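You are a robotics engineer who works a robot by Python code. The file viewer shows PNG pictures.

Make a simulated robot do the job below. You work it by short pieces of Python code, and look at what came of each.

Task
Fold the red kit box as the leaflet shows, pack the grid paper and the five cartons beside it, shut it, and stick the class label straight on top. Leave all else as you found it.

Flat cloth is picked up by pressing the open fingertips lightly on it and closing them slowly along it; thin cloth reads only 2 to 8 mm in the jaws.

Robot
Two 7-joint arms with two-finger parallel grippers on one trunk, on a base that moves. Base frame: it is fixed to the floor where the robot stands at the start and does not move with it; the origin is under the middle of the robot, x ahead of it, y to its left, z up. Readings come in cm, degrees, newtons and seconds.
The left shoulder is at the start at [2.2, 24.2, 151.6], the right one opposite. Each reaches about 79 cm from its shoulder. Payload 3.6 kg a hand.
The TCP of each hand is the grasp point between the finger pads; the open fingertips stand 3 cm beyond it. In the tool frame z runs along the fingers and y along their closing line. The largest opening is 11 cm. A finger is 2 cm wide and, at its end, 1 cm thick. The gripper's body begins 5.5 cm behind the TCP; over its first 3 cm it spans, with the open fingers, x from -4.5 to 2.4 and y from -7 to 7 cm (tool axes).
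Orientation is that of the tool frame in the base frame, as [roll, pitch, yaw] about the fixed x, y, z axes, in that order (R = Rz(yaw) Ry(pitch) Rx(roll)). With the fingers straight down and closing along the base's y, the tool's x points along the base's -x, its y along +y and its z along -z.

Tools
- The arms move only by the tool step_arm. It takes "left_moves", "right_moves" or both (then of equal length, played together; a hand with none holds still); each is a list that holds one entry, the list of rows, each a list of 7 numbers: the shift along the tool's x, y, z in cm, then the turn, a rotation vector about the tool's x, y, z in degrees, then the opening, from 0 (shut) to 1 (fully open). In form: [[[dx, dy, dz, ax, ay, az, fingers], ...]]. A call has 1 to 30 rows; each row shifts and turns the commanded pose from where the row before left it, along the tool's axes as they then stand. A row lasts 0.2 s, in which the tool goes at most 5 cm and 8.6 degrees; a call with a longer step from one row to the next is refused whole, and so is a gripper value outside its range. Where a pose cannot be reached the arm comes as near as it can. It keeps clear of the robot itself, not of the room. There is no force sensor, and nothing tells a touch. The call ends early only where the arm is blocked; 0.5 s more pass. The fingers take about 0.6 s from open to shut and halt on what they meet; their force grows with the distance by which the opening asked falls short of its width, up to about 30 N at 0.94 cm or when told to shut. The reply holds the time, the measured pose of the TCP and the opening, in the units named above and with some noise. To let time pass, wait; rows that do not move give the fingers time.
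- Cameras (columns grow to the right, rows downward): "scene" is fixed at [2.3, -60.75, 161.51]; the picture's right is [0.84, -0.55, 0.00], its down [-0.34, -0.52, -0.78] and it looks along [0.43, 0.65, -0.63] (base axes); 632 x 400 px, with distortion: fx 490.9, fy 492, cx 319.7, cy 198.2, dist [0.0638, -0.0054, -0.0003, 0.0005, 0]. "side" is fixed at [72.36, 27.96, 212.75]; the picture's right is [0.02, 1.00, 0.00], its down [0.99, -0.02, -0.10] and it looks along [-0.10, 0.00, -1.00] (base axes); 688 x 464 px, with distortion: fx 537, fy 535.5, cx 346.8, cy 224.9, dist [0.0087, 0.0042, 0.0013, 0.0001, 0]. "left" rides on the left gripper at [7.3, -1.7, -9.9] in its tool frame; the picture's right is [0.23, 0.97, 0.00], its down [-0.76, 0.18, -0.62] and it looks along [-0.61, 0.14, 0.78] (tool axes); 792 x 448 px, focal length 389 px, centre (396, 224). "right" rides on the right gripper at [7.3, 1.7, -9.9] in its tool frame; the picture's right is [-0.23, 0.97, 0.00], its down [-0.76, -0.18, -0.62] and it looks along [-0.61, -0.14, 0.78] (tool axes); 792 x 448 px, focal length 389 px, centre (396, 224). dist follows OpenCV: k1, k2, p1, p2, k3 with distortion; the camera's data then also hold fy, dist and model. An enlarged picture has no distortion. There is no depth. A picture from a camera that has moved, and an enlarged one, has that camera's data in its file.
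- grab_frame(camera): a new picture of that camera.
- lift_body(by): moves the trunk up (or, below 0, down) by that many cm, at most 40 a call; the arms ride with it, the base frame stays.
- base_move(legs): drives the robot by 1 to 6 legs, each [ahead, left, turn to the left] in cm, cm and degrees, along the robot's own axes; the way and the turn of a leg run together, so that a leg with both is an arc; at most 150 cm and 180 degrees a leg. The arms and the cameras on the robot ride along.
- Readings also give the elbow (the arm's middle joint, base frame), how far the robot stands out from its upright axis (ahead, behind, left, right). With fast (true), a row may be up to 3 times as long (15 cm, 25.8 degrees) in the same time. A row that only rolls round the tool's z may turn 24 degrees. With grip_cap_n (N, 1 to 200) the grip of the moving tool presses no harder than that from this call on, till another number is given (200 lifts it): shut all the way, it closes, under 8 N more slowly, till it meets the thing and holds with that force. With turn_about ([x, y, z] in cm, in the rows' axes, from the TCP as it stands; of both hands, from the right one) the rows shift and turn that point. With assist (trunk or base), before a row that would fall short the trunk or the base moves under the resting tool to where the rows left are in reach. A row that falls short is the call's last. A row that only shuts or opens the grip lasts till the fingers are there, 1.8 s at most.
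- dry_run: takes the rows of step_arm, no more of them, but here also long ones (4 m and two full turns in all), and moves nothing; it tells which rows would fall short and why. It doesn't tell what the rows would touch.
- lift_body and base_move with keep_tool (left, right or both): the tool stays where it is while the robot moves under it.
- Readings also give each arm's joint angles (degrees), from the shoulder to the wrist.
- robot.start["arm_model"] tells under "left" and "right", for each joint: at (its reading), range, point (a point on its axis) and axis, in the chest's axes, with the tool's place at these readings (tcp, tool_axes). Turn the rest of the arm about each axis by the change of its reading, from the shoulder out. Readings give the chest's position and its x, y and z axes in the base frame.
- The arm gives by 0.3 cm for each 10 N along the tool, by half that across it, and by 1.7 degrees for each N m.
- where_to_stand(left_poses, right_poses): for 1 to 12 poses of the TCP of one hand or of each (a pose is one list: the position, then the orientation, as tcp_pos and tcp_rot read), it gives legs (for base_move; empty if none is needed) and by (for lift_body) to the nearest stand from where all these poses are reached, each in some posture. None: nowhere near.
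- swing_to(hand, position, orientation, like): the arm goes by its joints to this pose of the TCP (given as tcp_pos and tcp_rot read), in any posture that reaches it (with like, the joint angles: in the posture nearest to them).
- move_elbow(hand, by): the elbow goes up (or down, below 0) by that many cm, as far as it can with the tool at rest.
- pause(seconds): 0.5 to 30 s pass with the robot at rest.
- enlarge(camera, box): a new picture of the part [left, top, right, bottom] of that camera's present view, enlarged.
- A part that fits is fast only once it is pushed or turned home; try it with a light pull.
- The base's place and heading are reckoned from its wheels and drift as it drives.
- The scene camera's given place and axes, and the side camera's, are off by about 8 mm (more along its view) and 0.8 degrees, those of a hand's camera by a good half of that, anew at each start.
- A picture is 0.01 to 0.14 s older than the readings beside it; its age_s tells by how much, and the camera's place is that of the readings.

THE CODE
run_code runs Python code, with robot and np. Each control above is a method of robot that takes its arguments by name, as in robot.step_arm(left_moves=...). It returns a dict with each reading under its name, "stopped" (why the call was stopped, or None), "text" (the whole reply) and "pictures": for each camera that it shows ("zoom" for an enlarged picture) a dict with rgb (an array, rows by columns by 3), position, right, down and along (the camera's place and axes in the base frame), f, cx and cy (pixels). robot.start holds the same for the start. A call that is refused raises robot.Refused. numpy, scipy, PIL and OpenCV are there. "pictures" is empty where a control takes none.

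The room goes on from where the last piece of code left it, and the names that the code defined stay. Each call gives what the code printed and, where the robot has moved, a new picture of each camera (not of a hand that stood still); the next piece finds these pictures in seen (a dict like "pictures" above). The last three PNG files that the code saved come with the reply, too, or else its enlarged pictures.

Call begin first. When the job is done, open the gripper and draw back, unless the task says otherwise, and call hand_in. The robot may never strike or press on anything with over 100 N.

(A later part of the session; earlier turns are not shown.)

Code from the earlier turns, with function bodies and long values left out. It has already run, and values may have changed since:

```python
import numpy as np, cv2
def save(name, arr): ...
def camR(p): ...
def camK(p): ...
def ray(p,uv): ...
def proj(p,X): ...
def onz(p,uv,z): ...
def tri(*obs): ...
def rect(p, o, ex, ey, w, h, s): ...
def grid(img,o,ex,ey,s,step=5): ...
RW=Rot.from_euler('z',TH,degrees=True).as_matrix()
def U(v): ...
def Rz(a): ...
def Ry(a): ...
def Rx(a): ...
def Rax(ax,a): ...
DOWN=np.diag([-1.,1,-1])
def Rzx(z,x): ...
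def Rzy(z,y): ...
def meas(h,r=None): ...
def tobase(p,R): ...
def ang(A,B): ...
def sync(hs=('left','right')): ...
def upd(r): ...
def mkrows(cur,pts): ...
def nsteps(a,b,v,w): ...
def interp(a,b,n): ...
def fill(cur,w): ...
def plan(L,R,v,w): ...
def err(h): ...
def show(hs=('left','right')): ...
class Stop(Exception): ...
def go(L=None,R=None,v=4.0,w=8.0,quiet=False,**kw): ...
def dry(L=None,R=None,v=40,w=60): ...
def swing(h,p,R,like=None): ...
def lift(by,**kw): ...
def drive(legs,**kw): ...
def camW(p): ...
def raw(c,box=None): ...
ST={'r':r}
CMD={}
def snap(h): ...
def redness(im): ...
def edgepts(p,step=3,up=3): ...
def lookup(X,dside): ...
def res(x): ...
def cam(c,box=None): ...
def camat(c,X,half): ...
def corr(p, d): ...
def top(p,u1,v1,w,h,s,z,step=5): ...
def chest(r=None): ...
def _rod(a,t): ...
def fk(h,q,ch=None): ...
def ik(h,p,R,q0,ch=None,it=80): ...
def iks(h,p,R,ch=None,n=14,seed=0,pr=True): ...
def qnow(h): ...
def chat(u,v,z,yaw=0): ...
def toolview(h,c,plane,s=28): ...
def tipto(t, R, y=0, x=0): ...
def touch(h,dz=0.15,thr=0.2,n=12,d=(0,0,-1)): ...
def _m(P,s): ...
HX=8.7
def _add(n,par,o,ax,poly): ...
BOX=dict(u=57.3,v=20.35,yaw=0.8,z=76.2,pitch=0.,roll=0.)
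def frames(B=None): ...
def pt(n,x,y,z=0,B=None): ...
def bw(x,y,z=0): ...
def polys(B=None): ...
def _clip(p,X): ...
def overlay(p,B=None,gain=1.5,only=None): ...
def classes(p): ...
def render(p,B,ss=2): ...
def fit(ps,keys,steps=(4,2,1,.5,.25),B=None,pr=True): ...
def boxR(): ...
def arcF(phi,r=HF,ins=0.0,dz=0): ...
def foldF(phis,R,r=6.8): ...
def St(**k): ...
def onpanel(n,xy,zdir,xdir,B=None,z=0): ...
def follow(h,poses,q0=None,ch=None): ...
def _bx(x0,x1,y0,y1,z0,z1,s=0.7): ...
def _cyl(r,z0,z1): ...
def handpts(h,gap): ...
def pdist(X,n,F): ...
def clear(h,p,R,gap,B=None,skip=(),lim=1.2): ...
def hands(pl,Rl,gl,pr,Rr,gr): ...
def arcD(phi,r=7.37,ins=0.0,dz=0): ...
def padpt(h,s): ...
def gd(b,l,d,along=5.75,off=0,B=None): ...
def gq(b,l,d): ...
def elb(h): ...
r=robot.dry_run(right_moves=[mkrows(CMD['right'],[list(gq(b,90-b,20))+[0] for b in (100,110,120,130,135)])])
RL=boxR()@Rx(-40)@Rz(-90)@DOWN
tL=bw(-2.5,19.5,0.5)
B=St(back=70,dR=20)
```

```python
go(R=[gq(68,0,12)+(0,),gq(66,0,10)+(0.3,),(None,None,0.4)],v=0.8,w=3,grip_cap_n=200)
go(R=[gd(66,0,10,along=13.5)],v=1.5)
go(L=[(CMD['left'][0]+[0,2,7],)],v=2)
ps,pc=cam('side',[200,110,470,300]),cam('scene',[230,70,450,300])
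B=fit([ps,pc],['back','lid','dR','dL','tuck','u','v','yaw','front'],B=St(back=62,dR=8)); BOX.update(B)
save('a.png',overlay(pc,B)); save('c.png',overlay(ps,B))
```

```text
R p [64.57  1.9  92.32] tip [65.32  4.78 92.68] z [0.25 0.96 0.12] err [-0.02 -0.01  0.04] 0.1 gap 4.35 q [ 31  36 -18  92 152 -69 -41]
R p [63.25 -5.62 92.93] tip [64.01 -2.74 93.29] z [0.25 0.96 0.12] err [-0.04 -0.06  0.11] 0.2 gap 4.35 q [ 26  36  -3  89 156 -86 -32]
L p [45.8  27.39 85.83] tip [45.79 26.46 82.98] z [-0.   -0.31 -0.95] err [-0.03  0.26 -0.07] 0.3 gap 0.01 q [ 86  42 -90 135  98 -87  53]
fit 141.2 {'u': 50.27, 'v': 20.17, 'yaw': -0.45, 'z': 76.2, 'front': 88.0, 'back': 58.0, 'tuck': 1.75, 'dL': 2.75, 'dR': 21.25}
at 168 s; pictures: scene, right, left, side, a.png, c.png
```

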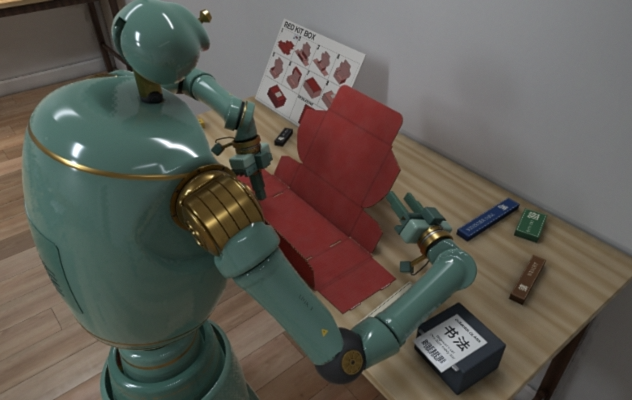

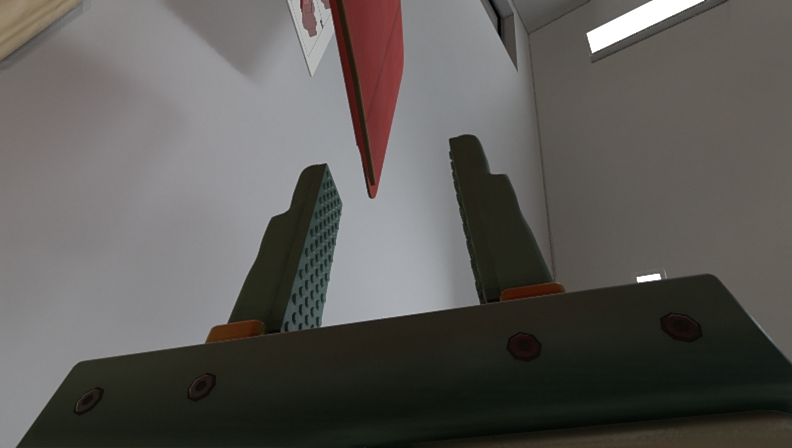

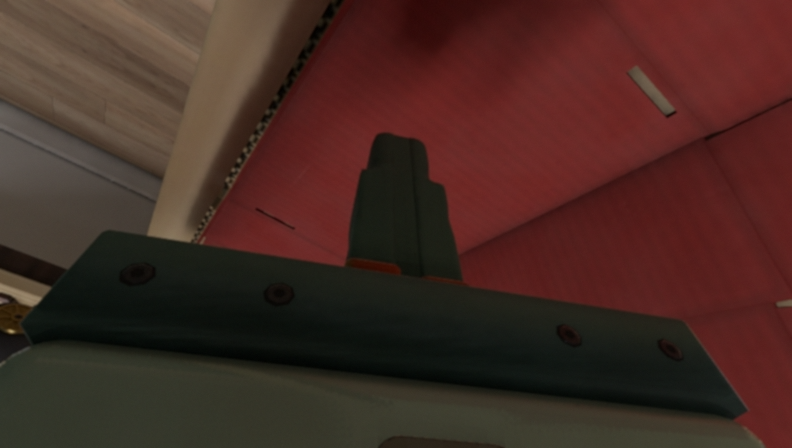

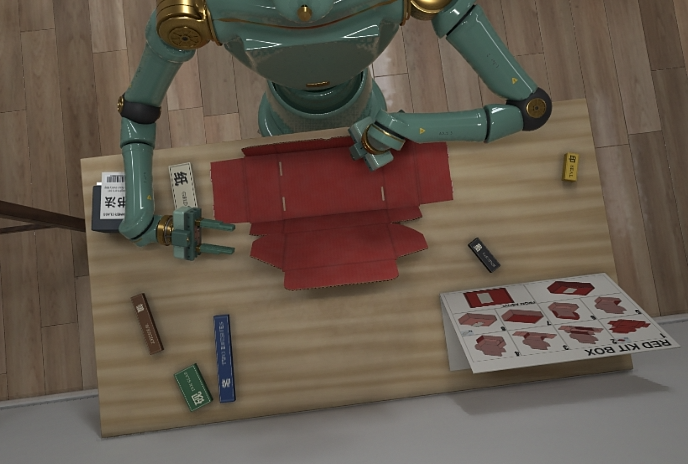

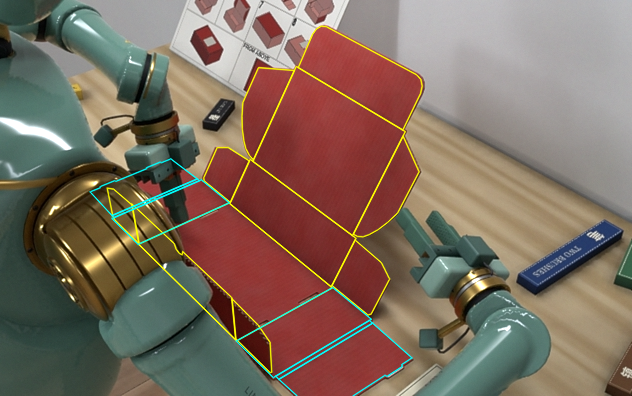

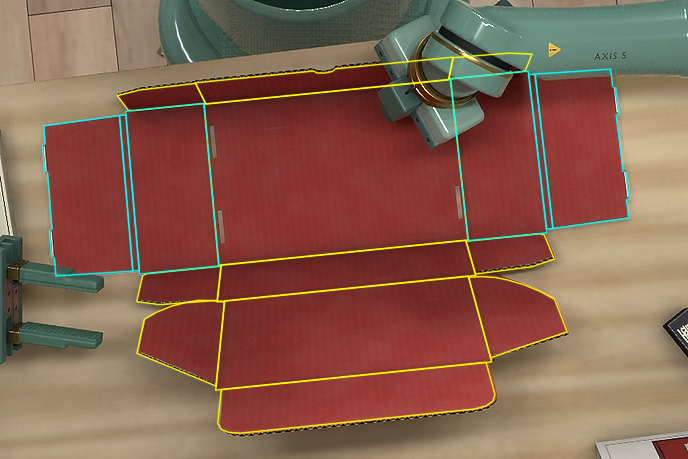

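```python
go(R=[(CMD['right'][0]+[0,0,9],),([56,-8,103],Rx(45)@DOWN)],L=[([47,36,92],),([48,44,96],Rx(-30)@Rz(-90)@DOWN)])
r=drive([[-10,0,0]])
a=cam('side',[75,150,215,245]); b=cam('scene',[350,270,520,390])
save('a.png',np.clip(a['rgb']*1.4,0,255)); save('b.png',np.clip(b['rgb']*1.4,0,255))
print(elb('left'),elb('right'))
```

```text
L p [48.14 44.09 95.88] tip [48.15 42.58 93.29] z [ 0.   -0.5  -0.86] err [ 0.14  0.09 -0.12] 0.4 gap 0.01 q [ 89  82 -73 133 134 -84 -18]
R p [ 55.97  -7.98 102.95] tip [ 55.96  -5.86 100.82] z [-0.    0.7  -0.71] err [-0.03  0.02 -0.05] 0.3 gap 4.35 q [  66   71  -36  110  153 -102   70]
drive None [ 0.18 19.09  0.  ] 0.1999999999999993
L p [37.85 43.99 95.9 ] tip [37.86 42.49 93.3 ] z [ 0.   -0.5  -0.87] err [0. 0. 0.] 0.0 gap 0.01 q [ 89  82 -73 133 134 -84 -18]
R p [ 45.84  -8.27 102.99] tip [ 45.84  -6.15 100.86] z [ 0.    0.7  -0.71] err [0. 0. 0.] 0.0 gap 4.35 q [  66   71  -36  110  154 -102   70]
[ 17.21  74.   110.15] [ 21.63 -33.65 106.09]
at 173 s; pictures: scene, right, left, side, a.png, b.png
```

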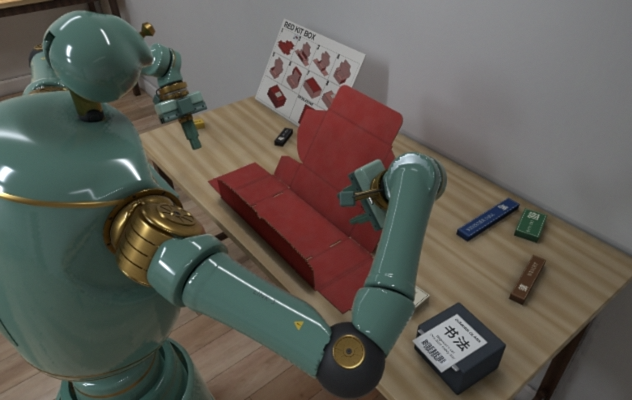

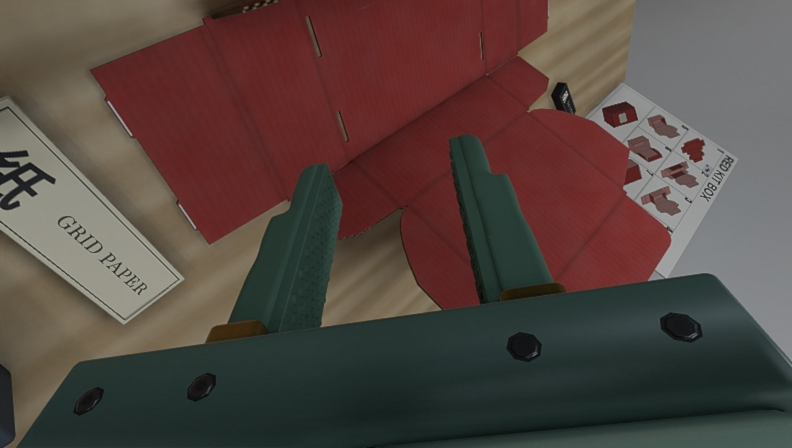

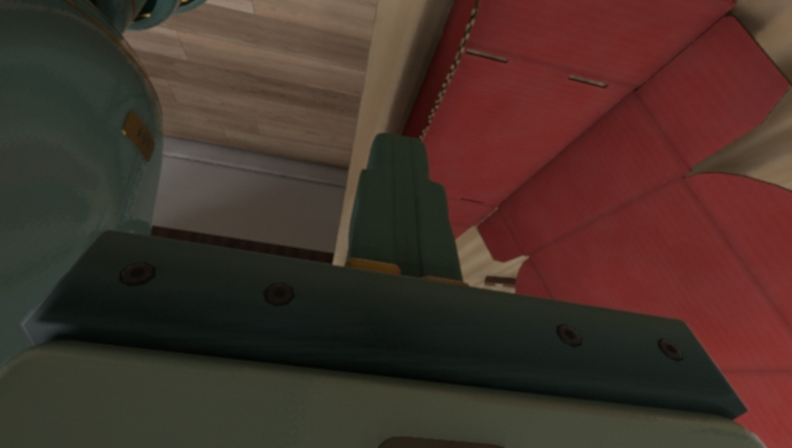

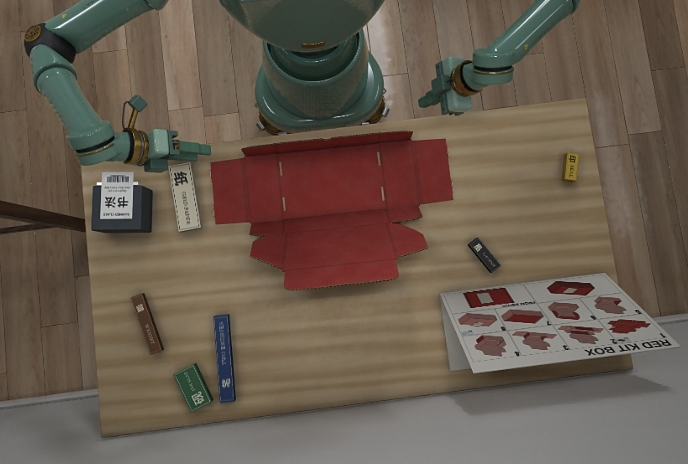

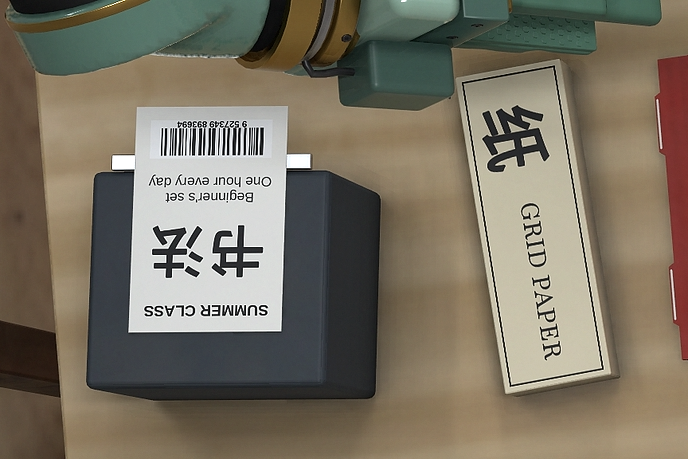

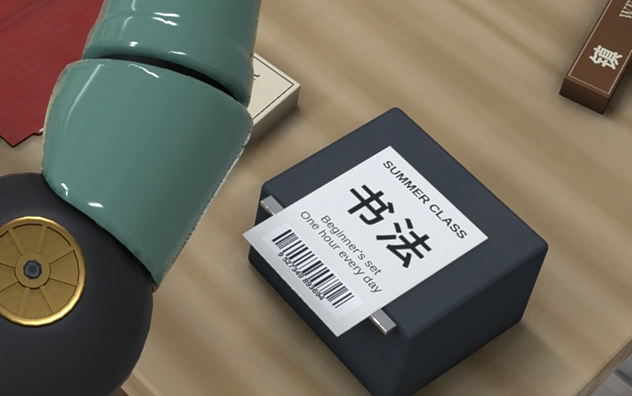

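```python
LAB=[]
for nm,ua,ub in [('lab near L',(288,106),(243,234)),('lab near R',(136,106),(338,336)),('lab far R',(128,332),(489,238)),('lab far L',(281,331),(391,146)),('disp far L',(325,384),(397,107)),('disp far R',(87,388),(548,243)),('paper far R',(506,394),(299,85))]:
    X,e=tri((a,ua),(b,ub)); print(nm,X,np.round(e,2)); LAB.append(X)
pl,pr=cam('left'),cam('right')
Bh=fit([pl,pr],['u','v','yaw'],steps=(2,1,.5,.25)); save('a.png',overlay(pr)); save('b.png',overlay(pl))
def ge(b,e=42,back=0,B=None):
    B=dict(B or BOX); B.update(back=b,beR=0); z=np.array([-np.sin(np.radians(e)),np.cos(np.radians(e)),0])
    c=np.array([HX+5.2,-17.6,0])-z*back
    return onpanel('beR',c[:2],z,[-1,-1,0],B)
for b,bk,gp in ((58,7,3),(58,0,3),(58,0,.2),(90,0,.2),(132,0,.2),(137,0,.2)): print(b,clear('right',*ge(b,back=bk),gp,St(back=b),skip=('beR',),lim=2))
follow('right',[ge(58,back=7),ge(58),ge(90),ge(110),ge(132)])
dry(R=[ge(58,back=9),ge(58),ge(90),ge(110),ge(132)])
```

```text
lab near L [ 44.13 -27.45  83.11] [0.19 0.19]
lab near R [ 43.31 -35.11  83.12] [0.22 0.22]
lab far R [ 54.75 -36.31  83.17] [0.25 0.25]
lab far L [ 55.54 -28.66  83.2 ] [0.24 0.24]
disp far L [ 58.42 -26.81  82.88] [0.27 0.27]
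disp far R [ 57.27 -38.58  82.98] [0.19 0.19]
paper far R [ 59.22 -19.32  77.52] [0.11 0.11]
fit 48.3 {'u': 50.27, 'v': 20.05, 'yaw': -0.45, 'z': 76.2, 'front': 88.0, 'back': 58.0, 'tuck': 1.75, 'dL': 2.75, 'dR': 21.25}
58 []
58 ['f0-table 0.9', 'sens-dR 1.3']
58 ['f1-back 1.7', 'f0-table 1.6', 'f0-back 1.7', 'sens-dR 1.3']
90 ['f1-back 1.7', 'f0-back 1.7', 'sens-dR 1.3']
132 ['f1-table 1.2', 'f1-back 1.7', 'f1-sR 1.1', 'f0-table 2.0', 'f0-back 1.7', 'f0-sR 1.9', 'rail-table 1.5', 'rail-bR 1.7', 'rail-iR 1.4', 'sens-dR 1.3', 'cam-table 0.7', 'cam-iR 1.2']
137 ['f1-table 1.0', 'f1-back 1.7', 'f1-sR 0.9', 'f0-table 1.8', 'f0-back 1.7', 'f0-sR 1.7', 'rail-table 0.7', 'rail-sR 1.5', 'rail-bR 1.1', 'rail-iR 0.6', 'sens-dR 1.3', 'cam-table 0.3', 'cam-iR 0.8']
e 3.0 m 15 [  82   17  -43   17  143 -133  -26] tcp [64.03 -2.74 84.58] elb [ 39.84 -12.07 102.46] wr [ 67.77 -16.63  96.41]
e 1.0 m 11 [  78    9  -17   13  116 -132  -29] tcp [61.59  2.49 80.61] elb [ 39.86  -8.6  100.59] wr [ 67.27 -11.66  91.79]
e 0.0 m 36 [  48   13   -5   74  108 -125  -31] tcp [58.83  2.51 81.4 ] elb [ 30.43 -11.76  87.85] wr [ 58.69 -11.6   94.13]
e 0.0 m 33 [  35   10    3   91   95 -115  -50] tcp [57.05  2.52 81.09] elb [ 25.16 -10.11  83.87] wr [ 52.58 -11.56  93.03]
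e 0.0 m 25 [  24    2   11  101   86 -102  -79] tcp [55.35  2.53 80.06] elb [19.51 -6.34 81.11] wr [ 46.72 -11.51  89.51]
right hand would fall short: row 2, 3 (row 2: the arm is stretched; short by 3.6 cm and 9.0 degrees; another posture of the arm reaches the last pose; with assist the robot looks for a place from which the rows are in reach)
at 173 s; pictures: scene, side, a.png, b.png
```

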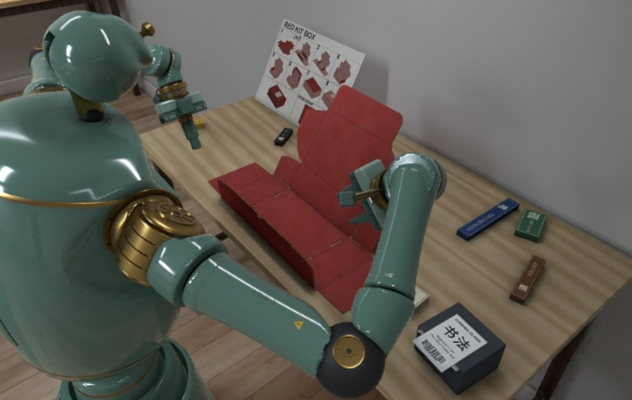

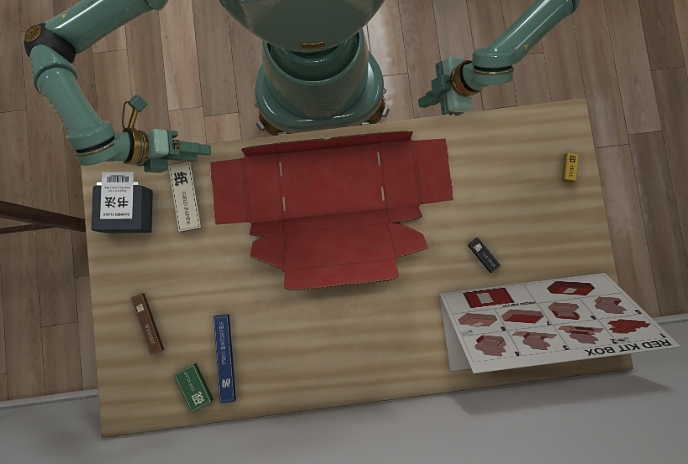

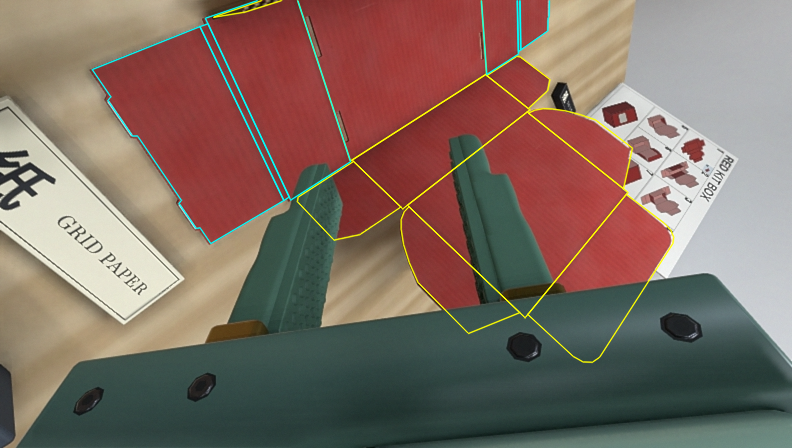

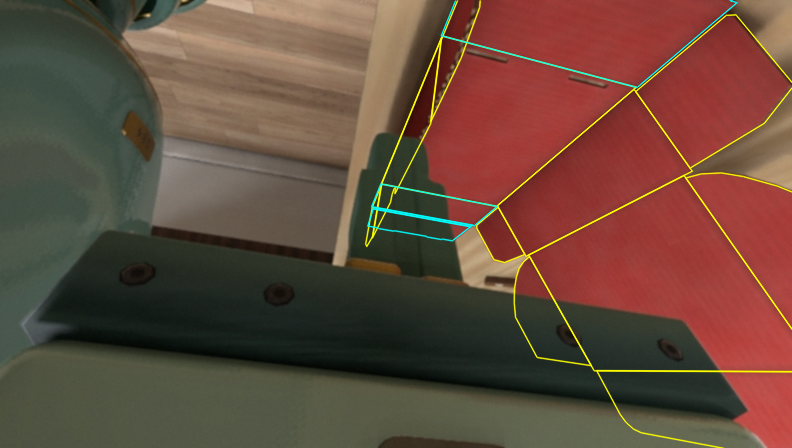

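```python
r=drive([[5.5,0,0]])
pl,pr=cam('left'),cam('right')
Bh=fit([pl,pr],['u','v','yaw'],steps=(2,1,.5,.25))
def ge(b,e=46,back=0,h=5.7,y=-18.4,B=None):
    B=dict(B or BOX); B.update(back=b,beR=0); z=np.array([-np.sin(np.radians(e)),np.cos(np.radians(e)),0])
    c=np.array([HX+h,y,0])-z*back
    return onpanel('beR',c[:2],z,[-1,-1,0],B)
for e,h,y in ((46,5.7,-18.4),(48,5.5,-18.8),(44,6.0,-18.6),(50,5.6,-19.2)):
    print(e,h,y,clear('right',*ge(135,e,0,h,y),.2,St(back=135),skip=('beR',),lim=2.2))
dry(R=[ge(58,back=9),ge(58),ge(90),ge(110),ge(132)])
RL=boxR()@Rx(-42)@Rz(-90)@DOWN; tL=bw(-2.0,19.5,0.7)
dry(L=[(tipto(tL,RL),RL)])
```

```text
drive None [ 6.   19.36  0.  ] 0.5
L p [43.14 44.14 96.03] tip [43.15 42.64 93.43] z [ 0.01 -0.5  -0.87] err [0. 0. 0.] 0.0 gap 0.01 q [ 89  82 -73 133 134 -84 -18]
R p [ 51.17  -8.24 103.03] tip [ 51.17  -6.13 100.9 ] z [-0.    0.7  -0.71] err [0. 0. 0.] 0.0 gap 4.35 q [  66   71  -36  110  154 -102   70]
fit 54.8 {'u': 50.27, 'v': 20.17, 'yaw': -0.39, 'z': 76.2, 'front': 88.0, 'back': 58.0, 'tuck': 1.75, 'dL': 2.75, 'dR': 21.25}
46 5.7 -18.4 ['f1-table 1.3', 'f1-sR 1.2', 'f0-table 2.2', 'f0-sR 2.1', 'rail-table 1.6', 'rail-bR 2.2', 'rail-iR 1.5', 'sens-dR 1.3', 'cam-table 1.5']
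48 5.5 -18.8 ['f1-table 1.2', 'f1-sR 1.1', 'f0-table 2.0', 'f0-sR 1.9', 'rail-table 1.6', 'rail-iR 1.5', 'sens-dR 1.5', 'cam-table 1.7']
44 6.0 -18.6 ['f1-table 1.6', 'f1-sR 1.5', 'rail-table 1.7', 'rail-iR 1.6', 'sens-dR 1.6', 'cam-table 1.4']
50 5.6 -19.2 ['f1-table 1.2', 'f1-sR 1.1', 'f0-table 2.1', 'f0-sR 2.0', 'rail-table 1.8', 'rail-iR 1.7', 'sens-dR 1.6', 'cam-table 2.1']
every row is in reach
every row is in reach
at 174 s; pictures: scene, right, left, side
```

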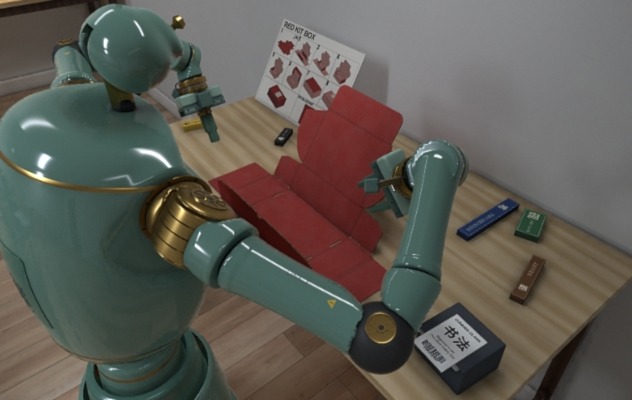

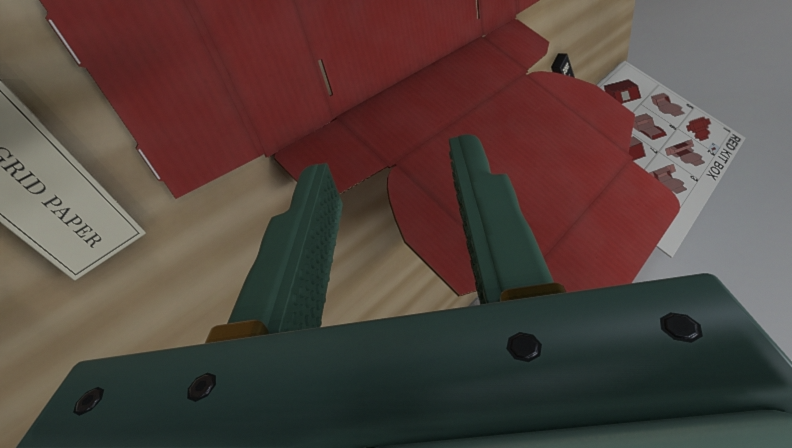

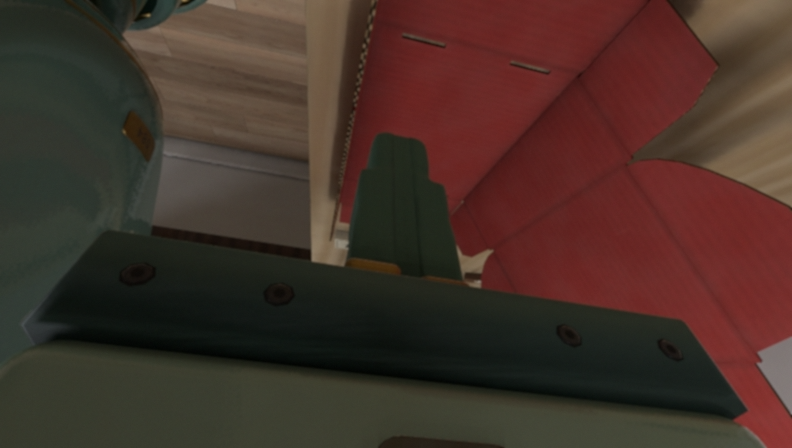

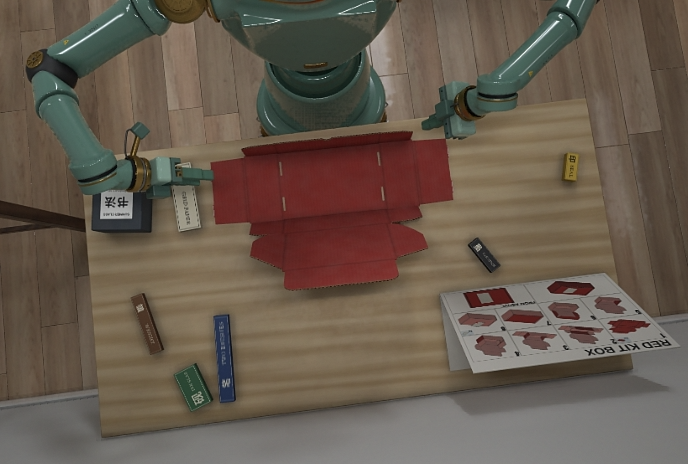

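```python
BOX.update(u=50.27,v=20.15,yaw=-0.42,tuck=0,dL=0,dR=20)
def check(L=None,R=None,B=None,skip=(),lim=1.0):
    P=plan(L,R,1.5,6); out={}
    for h in P:
        for i,(p,Q,g) in enumerate(P[h]):
            for s in clear(h,p,Q,g*11,B,skip,lim):
                k,d=s.split(' '); k=h[0]+':'+k
                if k not in out or float(d)<out[k][0]: out[k]=(float(d),i)
    n=len(next(iter(P.values())))
    def gp(h,i): return P[h][i] if h in P else CMD[h]
    hh=min(hands(gp('left',i)[0],gp('left',i)[1],gp('left',i)[2]*11,gp('right',i)[0],gp('right',i)[1],gp('right',i)[2]*11) for i in list(range(0,n,2))+[n-1])
    print('n',n,'hands %.1f'%hh,out); return out
G=lambda b,bk=0: ge(b,47,bk,5.8,-18.7)
WL=[(tipto(tL+[0,4,8],RL),RL,0),(tipto(tL+[0,0,0.4],RL),RL)]
WR=[(G(58,12)[0]+[-2,0,3],G(58,12)[1],.3),G(58,7)]
o=check(WL,WR)
if not [k for k in o if k[0]=='r' or k[2:4] not in ('f0','f1')]:
    go(L=WL,R=WR,v=2.5,w=6)
    touch('left',0.15,0.3)
    go(R=[G(58,0)],v=1)
    save('a.png',overlay(cam('right')))
print(elb('left'),elb('right'))
```

```text
n 18 hands 42.1 {'l:f1-table': (0.5, 17), 'l:f1-sL': (0.4, 17), 'l:f0-table': (0.5, 17), 'l:f0-sL': (0.4, 17)}
L p [48.41 45.65 86.98] tip [48.39 43.63 84.75] z [-0.01 -0.67 -0.74] err [-0.03  3.95  7.45] 0.1 gap 0.01 q [ 74  77 -76 114 136 -68 -49]
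R p [63.37 -6.81 92.36] tip [62.33 -4.7  90.49] z [-0.34  0.7  -0.62] err [-1.22 -3.38  6.9 ] 6.2 gap 3.34 q [  76   34  -42   52  164 -146   10]
left touch at [48.45 45.53 86.93] e 7.55 k 0
R p [60.86 -1.71 88.08] tip [59.82  0.39 86.21] z [-0.34  0.7  -0.62] err [-1.05 -3.08  6.96] 6.2 gap 3.34 q [  65   32  -36   65  151 -135    8]
[ 24.04  73.19 106.95] [ 38.84 -19.73  96.52]
at 180 s; pictures: scene, right, left, side, a.png
```

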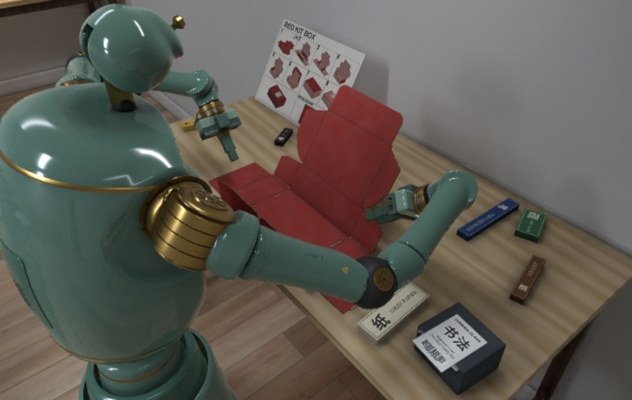

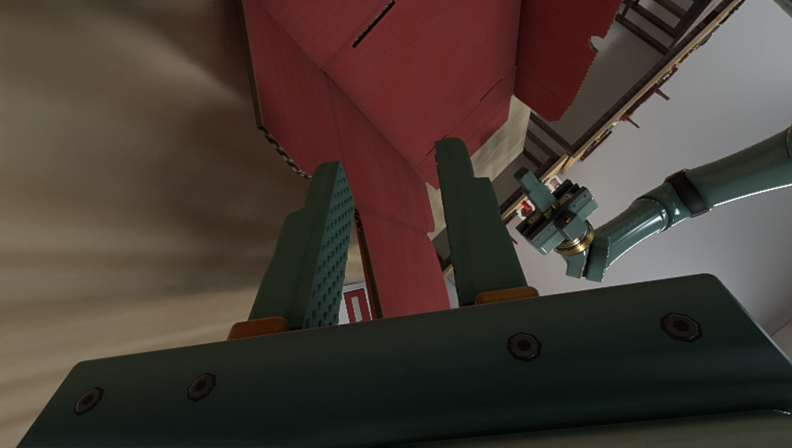

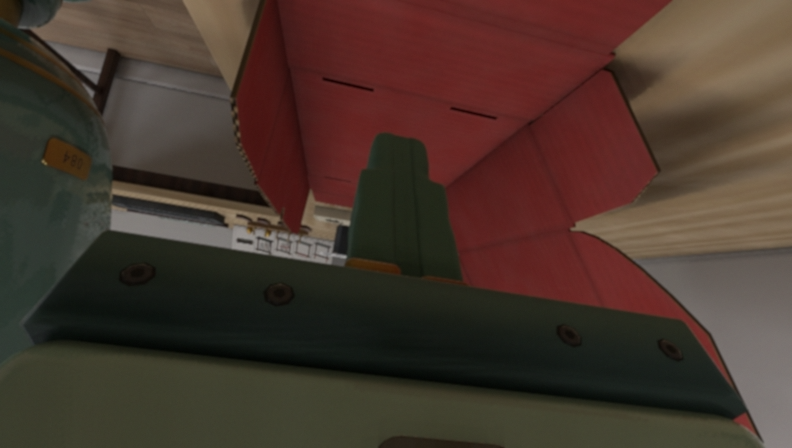

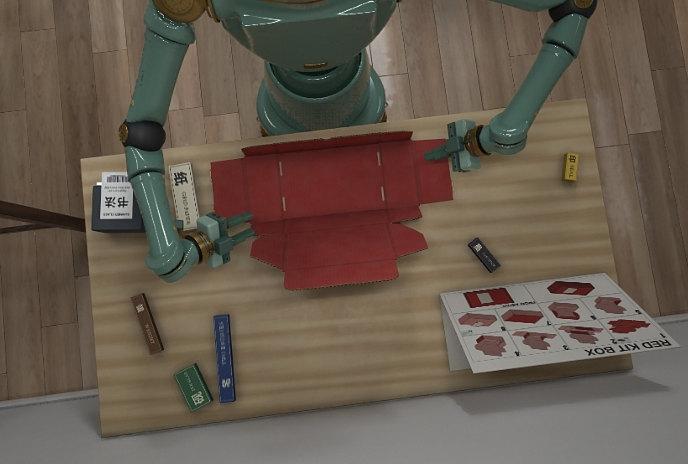

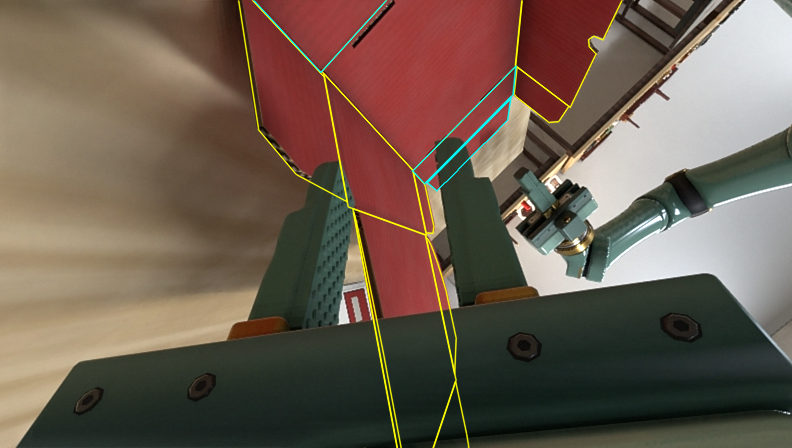

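```python
open('lib6.py','w').write('''
def go(L=None,R=None,v=4.0,w=8.0,quiet=False,tol=1.1,**kw):
    P=plan(L,R,v,w); n=len(next(iter(P.values())))
    for i in range(0,n,30):
        a={h+'_moves':[mkrows(CMD[h],P[h][i:i+30])] for h in P}
        d=robot.dry_run(**a)
        if 'fall short' in d['text']: print('DRY',i,n,d['text']); raise Stop('dry')
        r=upd(robot.step_arm(**a,**kw))
        for h in P: CMD[h]=list(P[h][i:i+30][-1])
        extra=[l for l in r['text'].split('\\n') if not l.startswith(('clock','left_','right_','trunk travel','robot x','stands out','chest'))]
        if extra: print('NOTE',extra)
        if r['stopped'] or any(np.linalg.norm(err(h)[0])>tol or err(h)[1]>4 for h in P) or any('short' in l for l in extra):
            print('STOPPED',r['stopped']); show(P.keys()); sync(P.keys()); raise Stop(str(r['stopped']))
    if not quiet: show(P.keys())
    return r
def elb(h): return RW.T@np.array(ST['r'][h+'_elbow'])
''')
exec(open('lib6.py').read())
sync()
WL=[(tipto(tL+[0,0,0.4],RL),RL)]; WR=[G(58,6)+(.3,)]
check(WL,WR)
dry(R=[G(58,6),G(58,0),G(75),G(90),G(105),G(120),G(132)])
go(L=WL,R=WR,v=1.5,w=4)
```

```text
n 6 hands 41.2 {'l:f1-table': (0.5, 5), 'l:f1-sL': (0.4, 5), 'l:f0-table': (0.5, 5), 'l:f0-sL': (0.4, 5), 'r:f0-beR': (1.0, 3)}
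every row is in reach
NOTE ["left joints allow a turn about the tool's z of: [130.0, -260.0]", "right joints allow a turn about the tool's z of: [190.0, -180.0]"]
L p [48.46 41.86 79.33] tip [48.43 39.85 77.1 ] z [-0.01 -0.67 -0.74] err [ 0.02  0.16 -0.2 ] 0.3 gap 0.01 q [ 68  68 -82 110 125 -56 -53]
R p [64.31 -2.86 84.8 ] tip [63.16 -0.79 82.95] z [-0.38  0.69 -0.62] err [ 0.11 -0.11 -0.04] 0.3 gap 3.34 q [  73   23  -36   38  148 -144   -8]
at 182 s; pictures: scene, right, left, side
```

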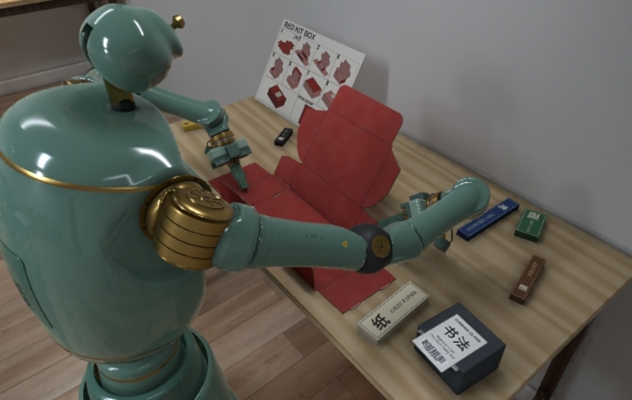

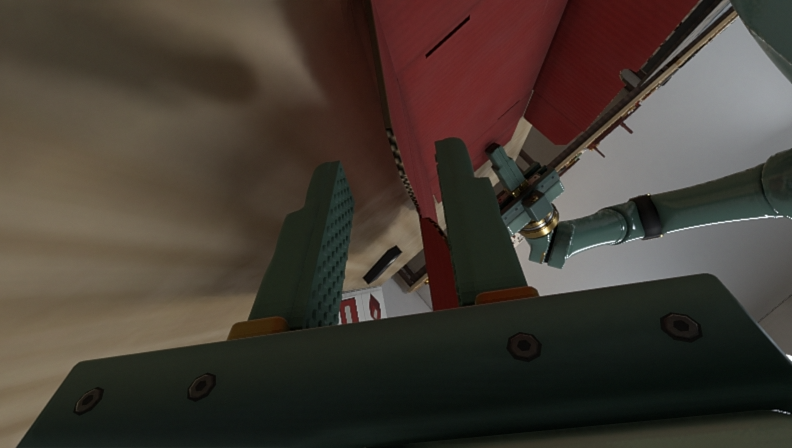

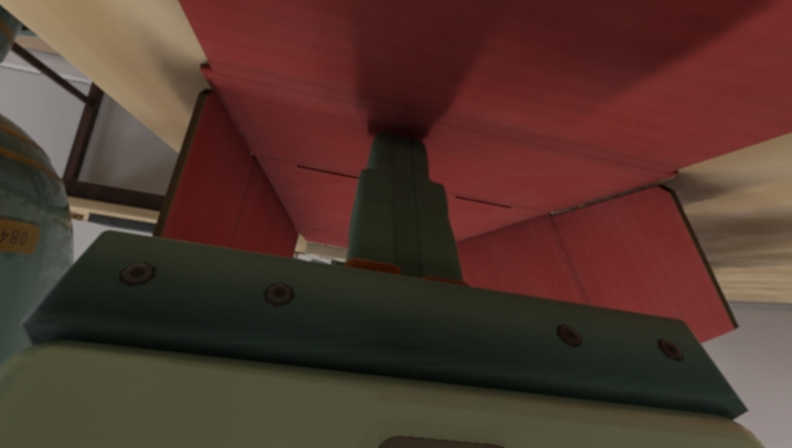

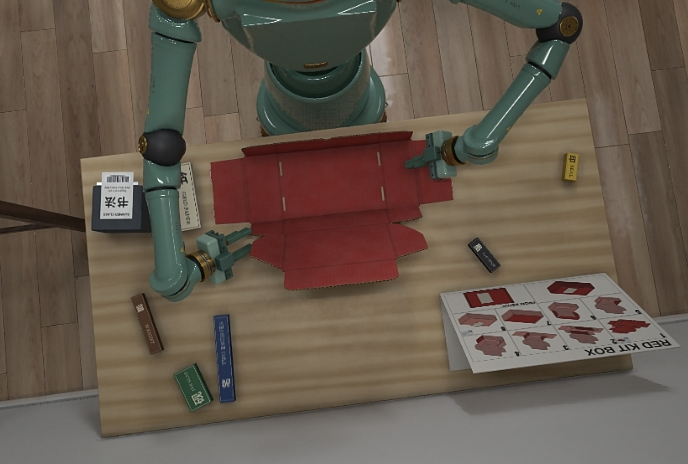

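```python
src=open('lib6.py').read().replace("'stands out','chest')","'stands out','chest','left joints allow','right joints allow')"); open('lib6.py','w').write(src); exec(src)
touch('left',0.15,0.33)
save('a.png',overlay(cam('right')))
go(R=[G(58.5,0)],v=1)
save('b.png',overlay(cam('right')))
go(R=[(None,None,0),None],grip_cap_n=25)
save('c.png',overlay(cam('right')))
```

```text
left touch at [48.41 41.65 79.12] e 0.34 k 4
R p [62.03  1.32 80.93] tip [60.91  3.38 79.06] z [-0.38  0.69 -0.62] err [ 0.17 -0.04 -0.22] 0.3 gap 3.34 q [  63   22  -34   50  139 -134  -10]
R p [62.04  1.28 80.96] tip [60.89  3.34 79.1 ] z [-0.38  0.69 -0.62] err [ 0.18 -0.09 -0.19] 0.5 gap 0.26 q [  64   22  -34   50  139 -134  -10]
at 188 s; pictures: scene, right, side, a.png, b.png, c.png
```

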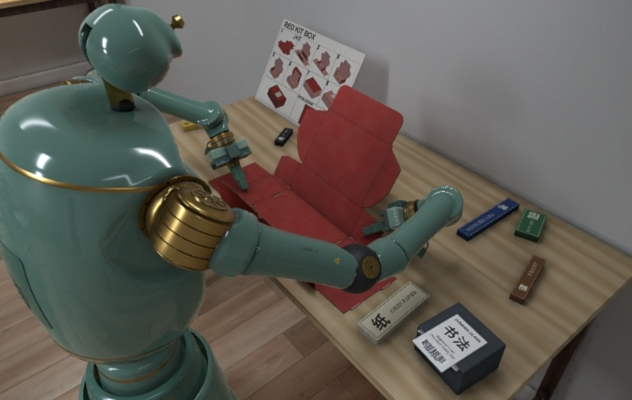

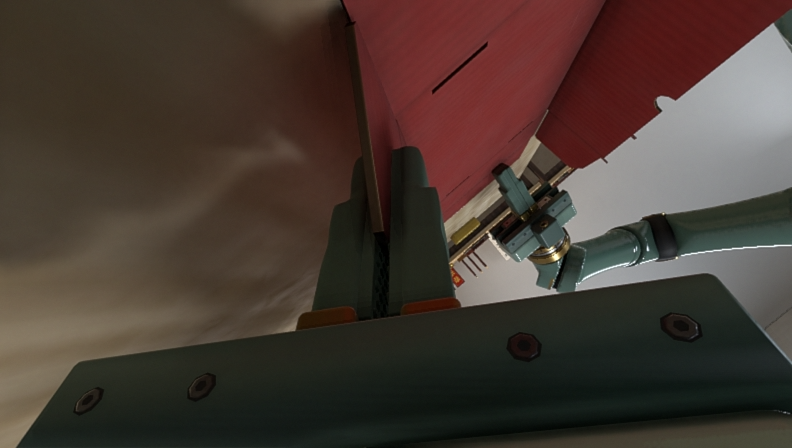

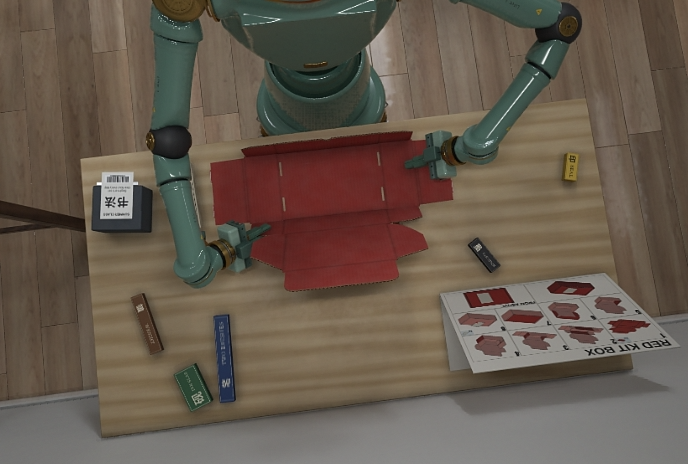

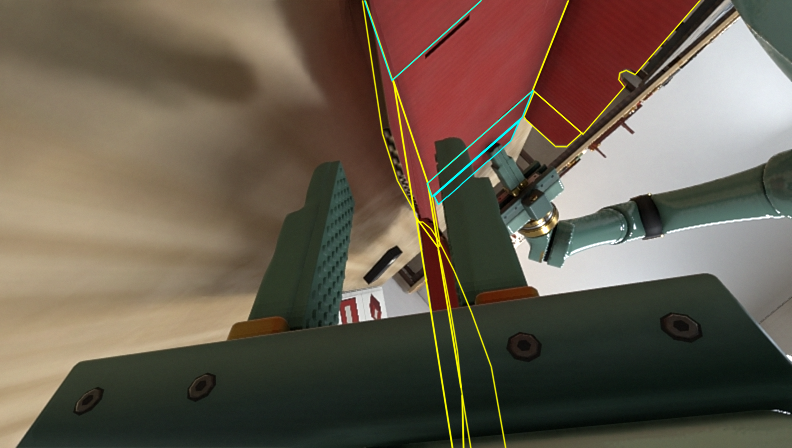

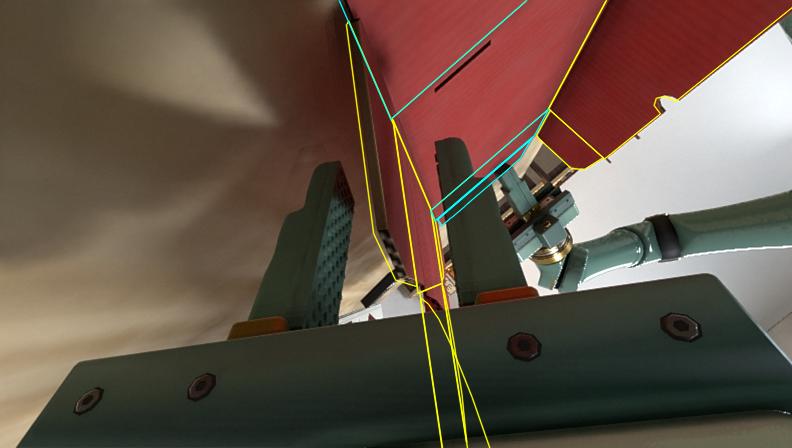

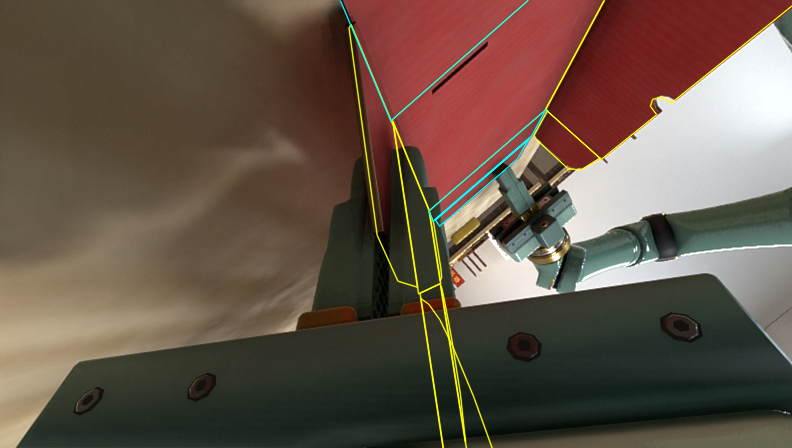

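```python
go(R=[G(b) for b in range(62,111,4)],v=1,w=3)
print(elb('right'))
ps,pc=cam('side',[200,100,470,280]),cam('scene',[200,70,450,300])
B=fit([ps,pc],['back','lid','yaw','u'],B=St(back=110)); save('a.png',overlay(pc,B)); save('c.png',overlay(ps,B))
```

```text
R p [57.05  1.31 81.68] tip [57.8   3.37 79.63] z [ 0.25  0.68 -0.68] err [ 0.2  -0.09  0.03] 0.4 gap 0.26 q [  27   22   -5  107   97 -107  -42]
[ 25.97 -16.28  83.76]
fit 85.0 {'u': 50.4, 'v': 20.15, 'yaw': 0.08, 'z': 76.2, 'front': 88.0, 'back': 110.0, 'lid': -1.0, 'dR': 20.0}
at 194 s; pictures: scene, right, side, a.png, c.png
```

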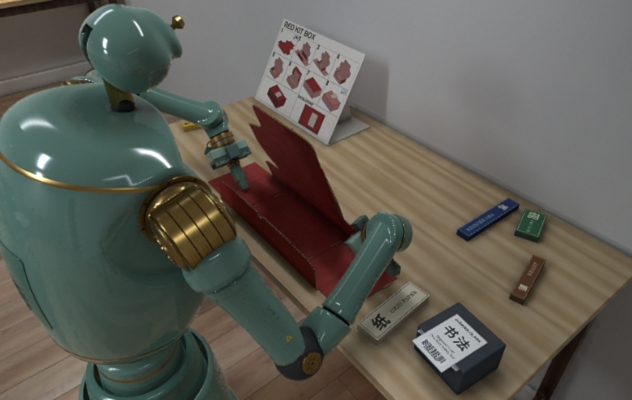

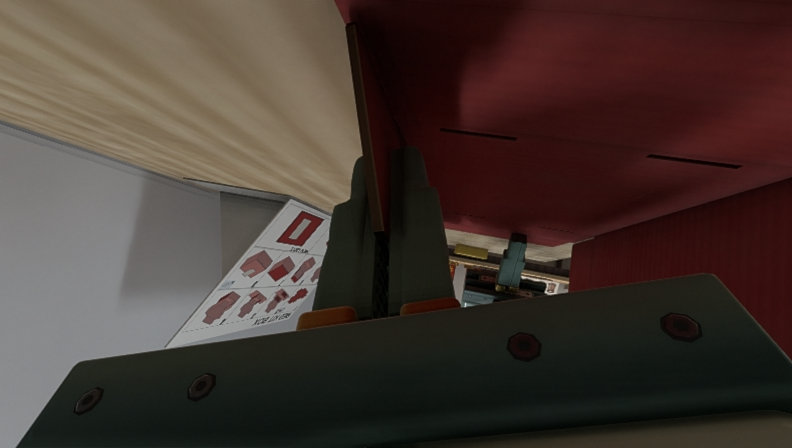

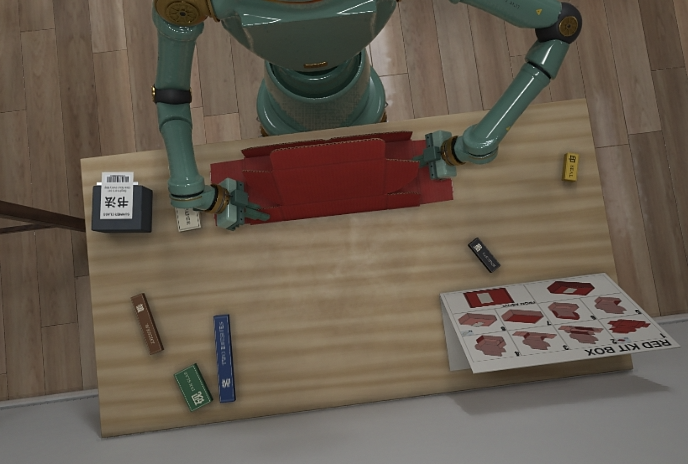

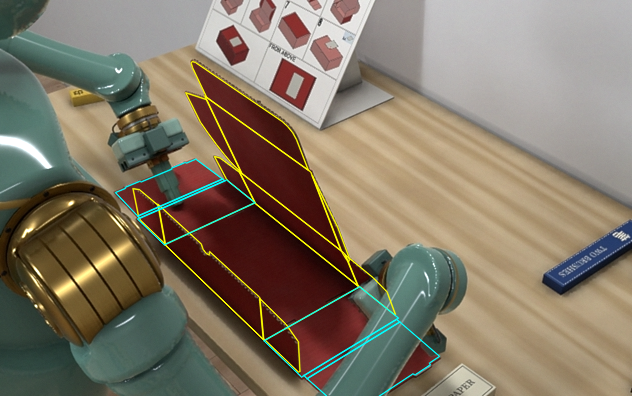

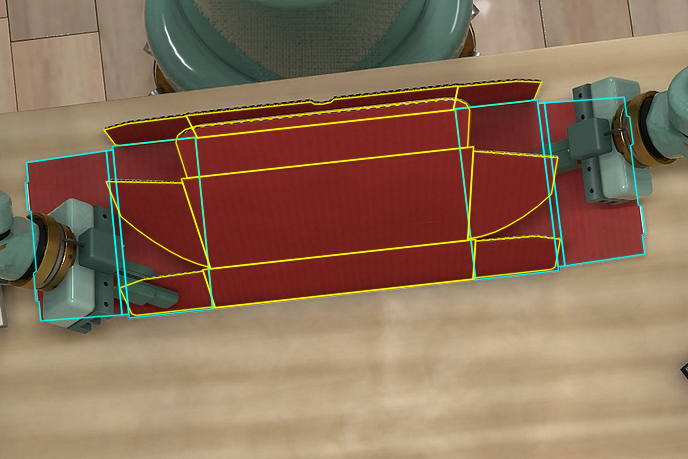

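```python
go(R=[G(b) for b in (114,118,122,125,128,131)],v=1,w=3)
print(elb('right'))
ps,pc=cam('side',[200,80,470,260]),cam('scene',[200,70,450,300])
B=fit([ps,pc],['back','lid','yaw','u'],B=St(back=131,yaw=0,u=50.4)); save('a.png',overlay(pc,B))
go(R=[G(b) for b in list(range(127,87,-4))+[87]],v=1,w=4)
go(R=[(None,None,.3),None],grip_cap_n=200); upd(robot.pause(seconds=1.5))
ps,pc=cam('side',[200,100,470,280]),cam('scene',[200,70,450,300])
B=fit([ps,pc],['back','lid','yaw','u','v','beR','dR'],B=St(back=87,yaw=0,u=50.4)); save('b.png',overlay(pc,B)); save('c.png',overlay(ps,B))
```

```text
R p [55.27  1.32 80.61] tip [56.7   3.37 78.96] z [ 0.48  0.68 -0.55] err [ 0.24 -0.1   0.03] 0.6 gap 0.26 q [ 13  13   4 115  85 -93 -70]
[ 18.81 -11.93  80.96]
fit 77.6 {'u': 50.42, 'v': 20.15, 'yaw': 0.25, 'z': 76.2, 'front': 88.0, 'back': 131.25, 'lid': -1.0, 'dR': 20.0}
R p [59.4   1.35 81.95] tip [59.33  3.4  79.76] z [-0.02  0.68 -0.73] err [ 0.27 -0.03 -0.04] 0.5 gap 0.26 q [  43   27  -18   89  115 -117  -23]
R p [59.15  1.26 81.83] tip [59.05  3.3  79.64] z [-0.03  0.68 -0.73] err [ 0.02 -0.13 -0.16] 0.1 gap 3.33 q [  43   27  -18   88  115 -118  -22]
fit 60.1 {'u': 50.4, 'v': 20.22, 'yaw': 0.25, 'z': 76.2, 'front': 88.0, 'back': 88.0, 'lid': -0.5, 'beR': 0.5, 'dR': 21.0}
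at 201 s; pictures: scene, right, side, a.png, b.png, c.png
```

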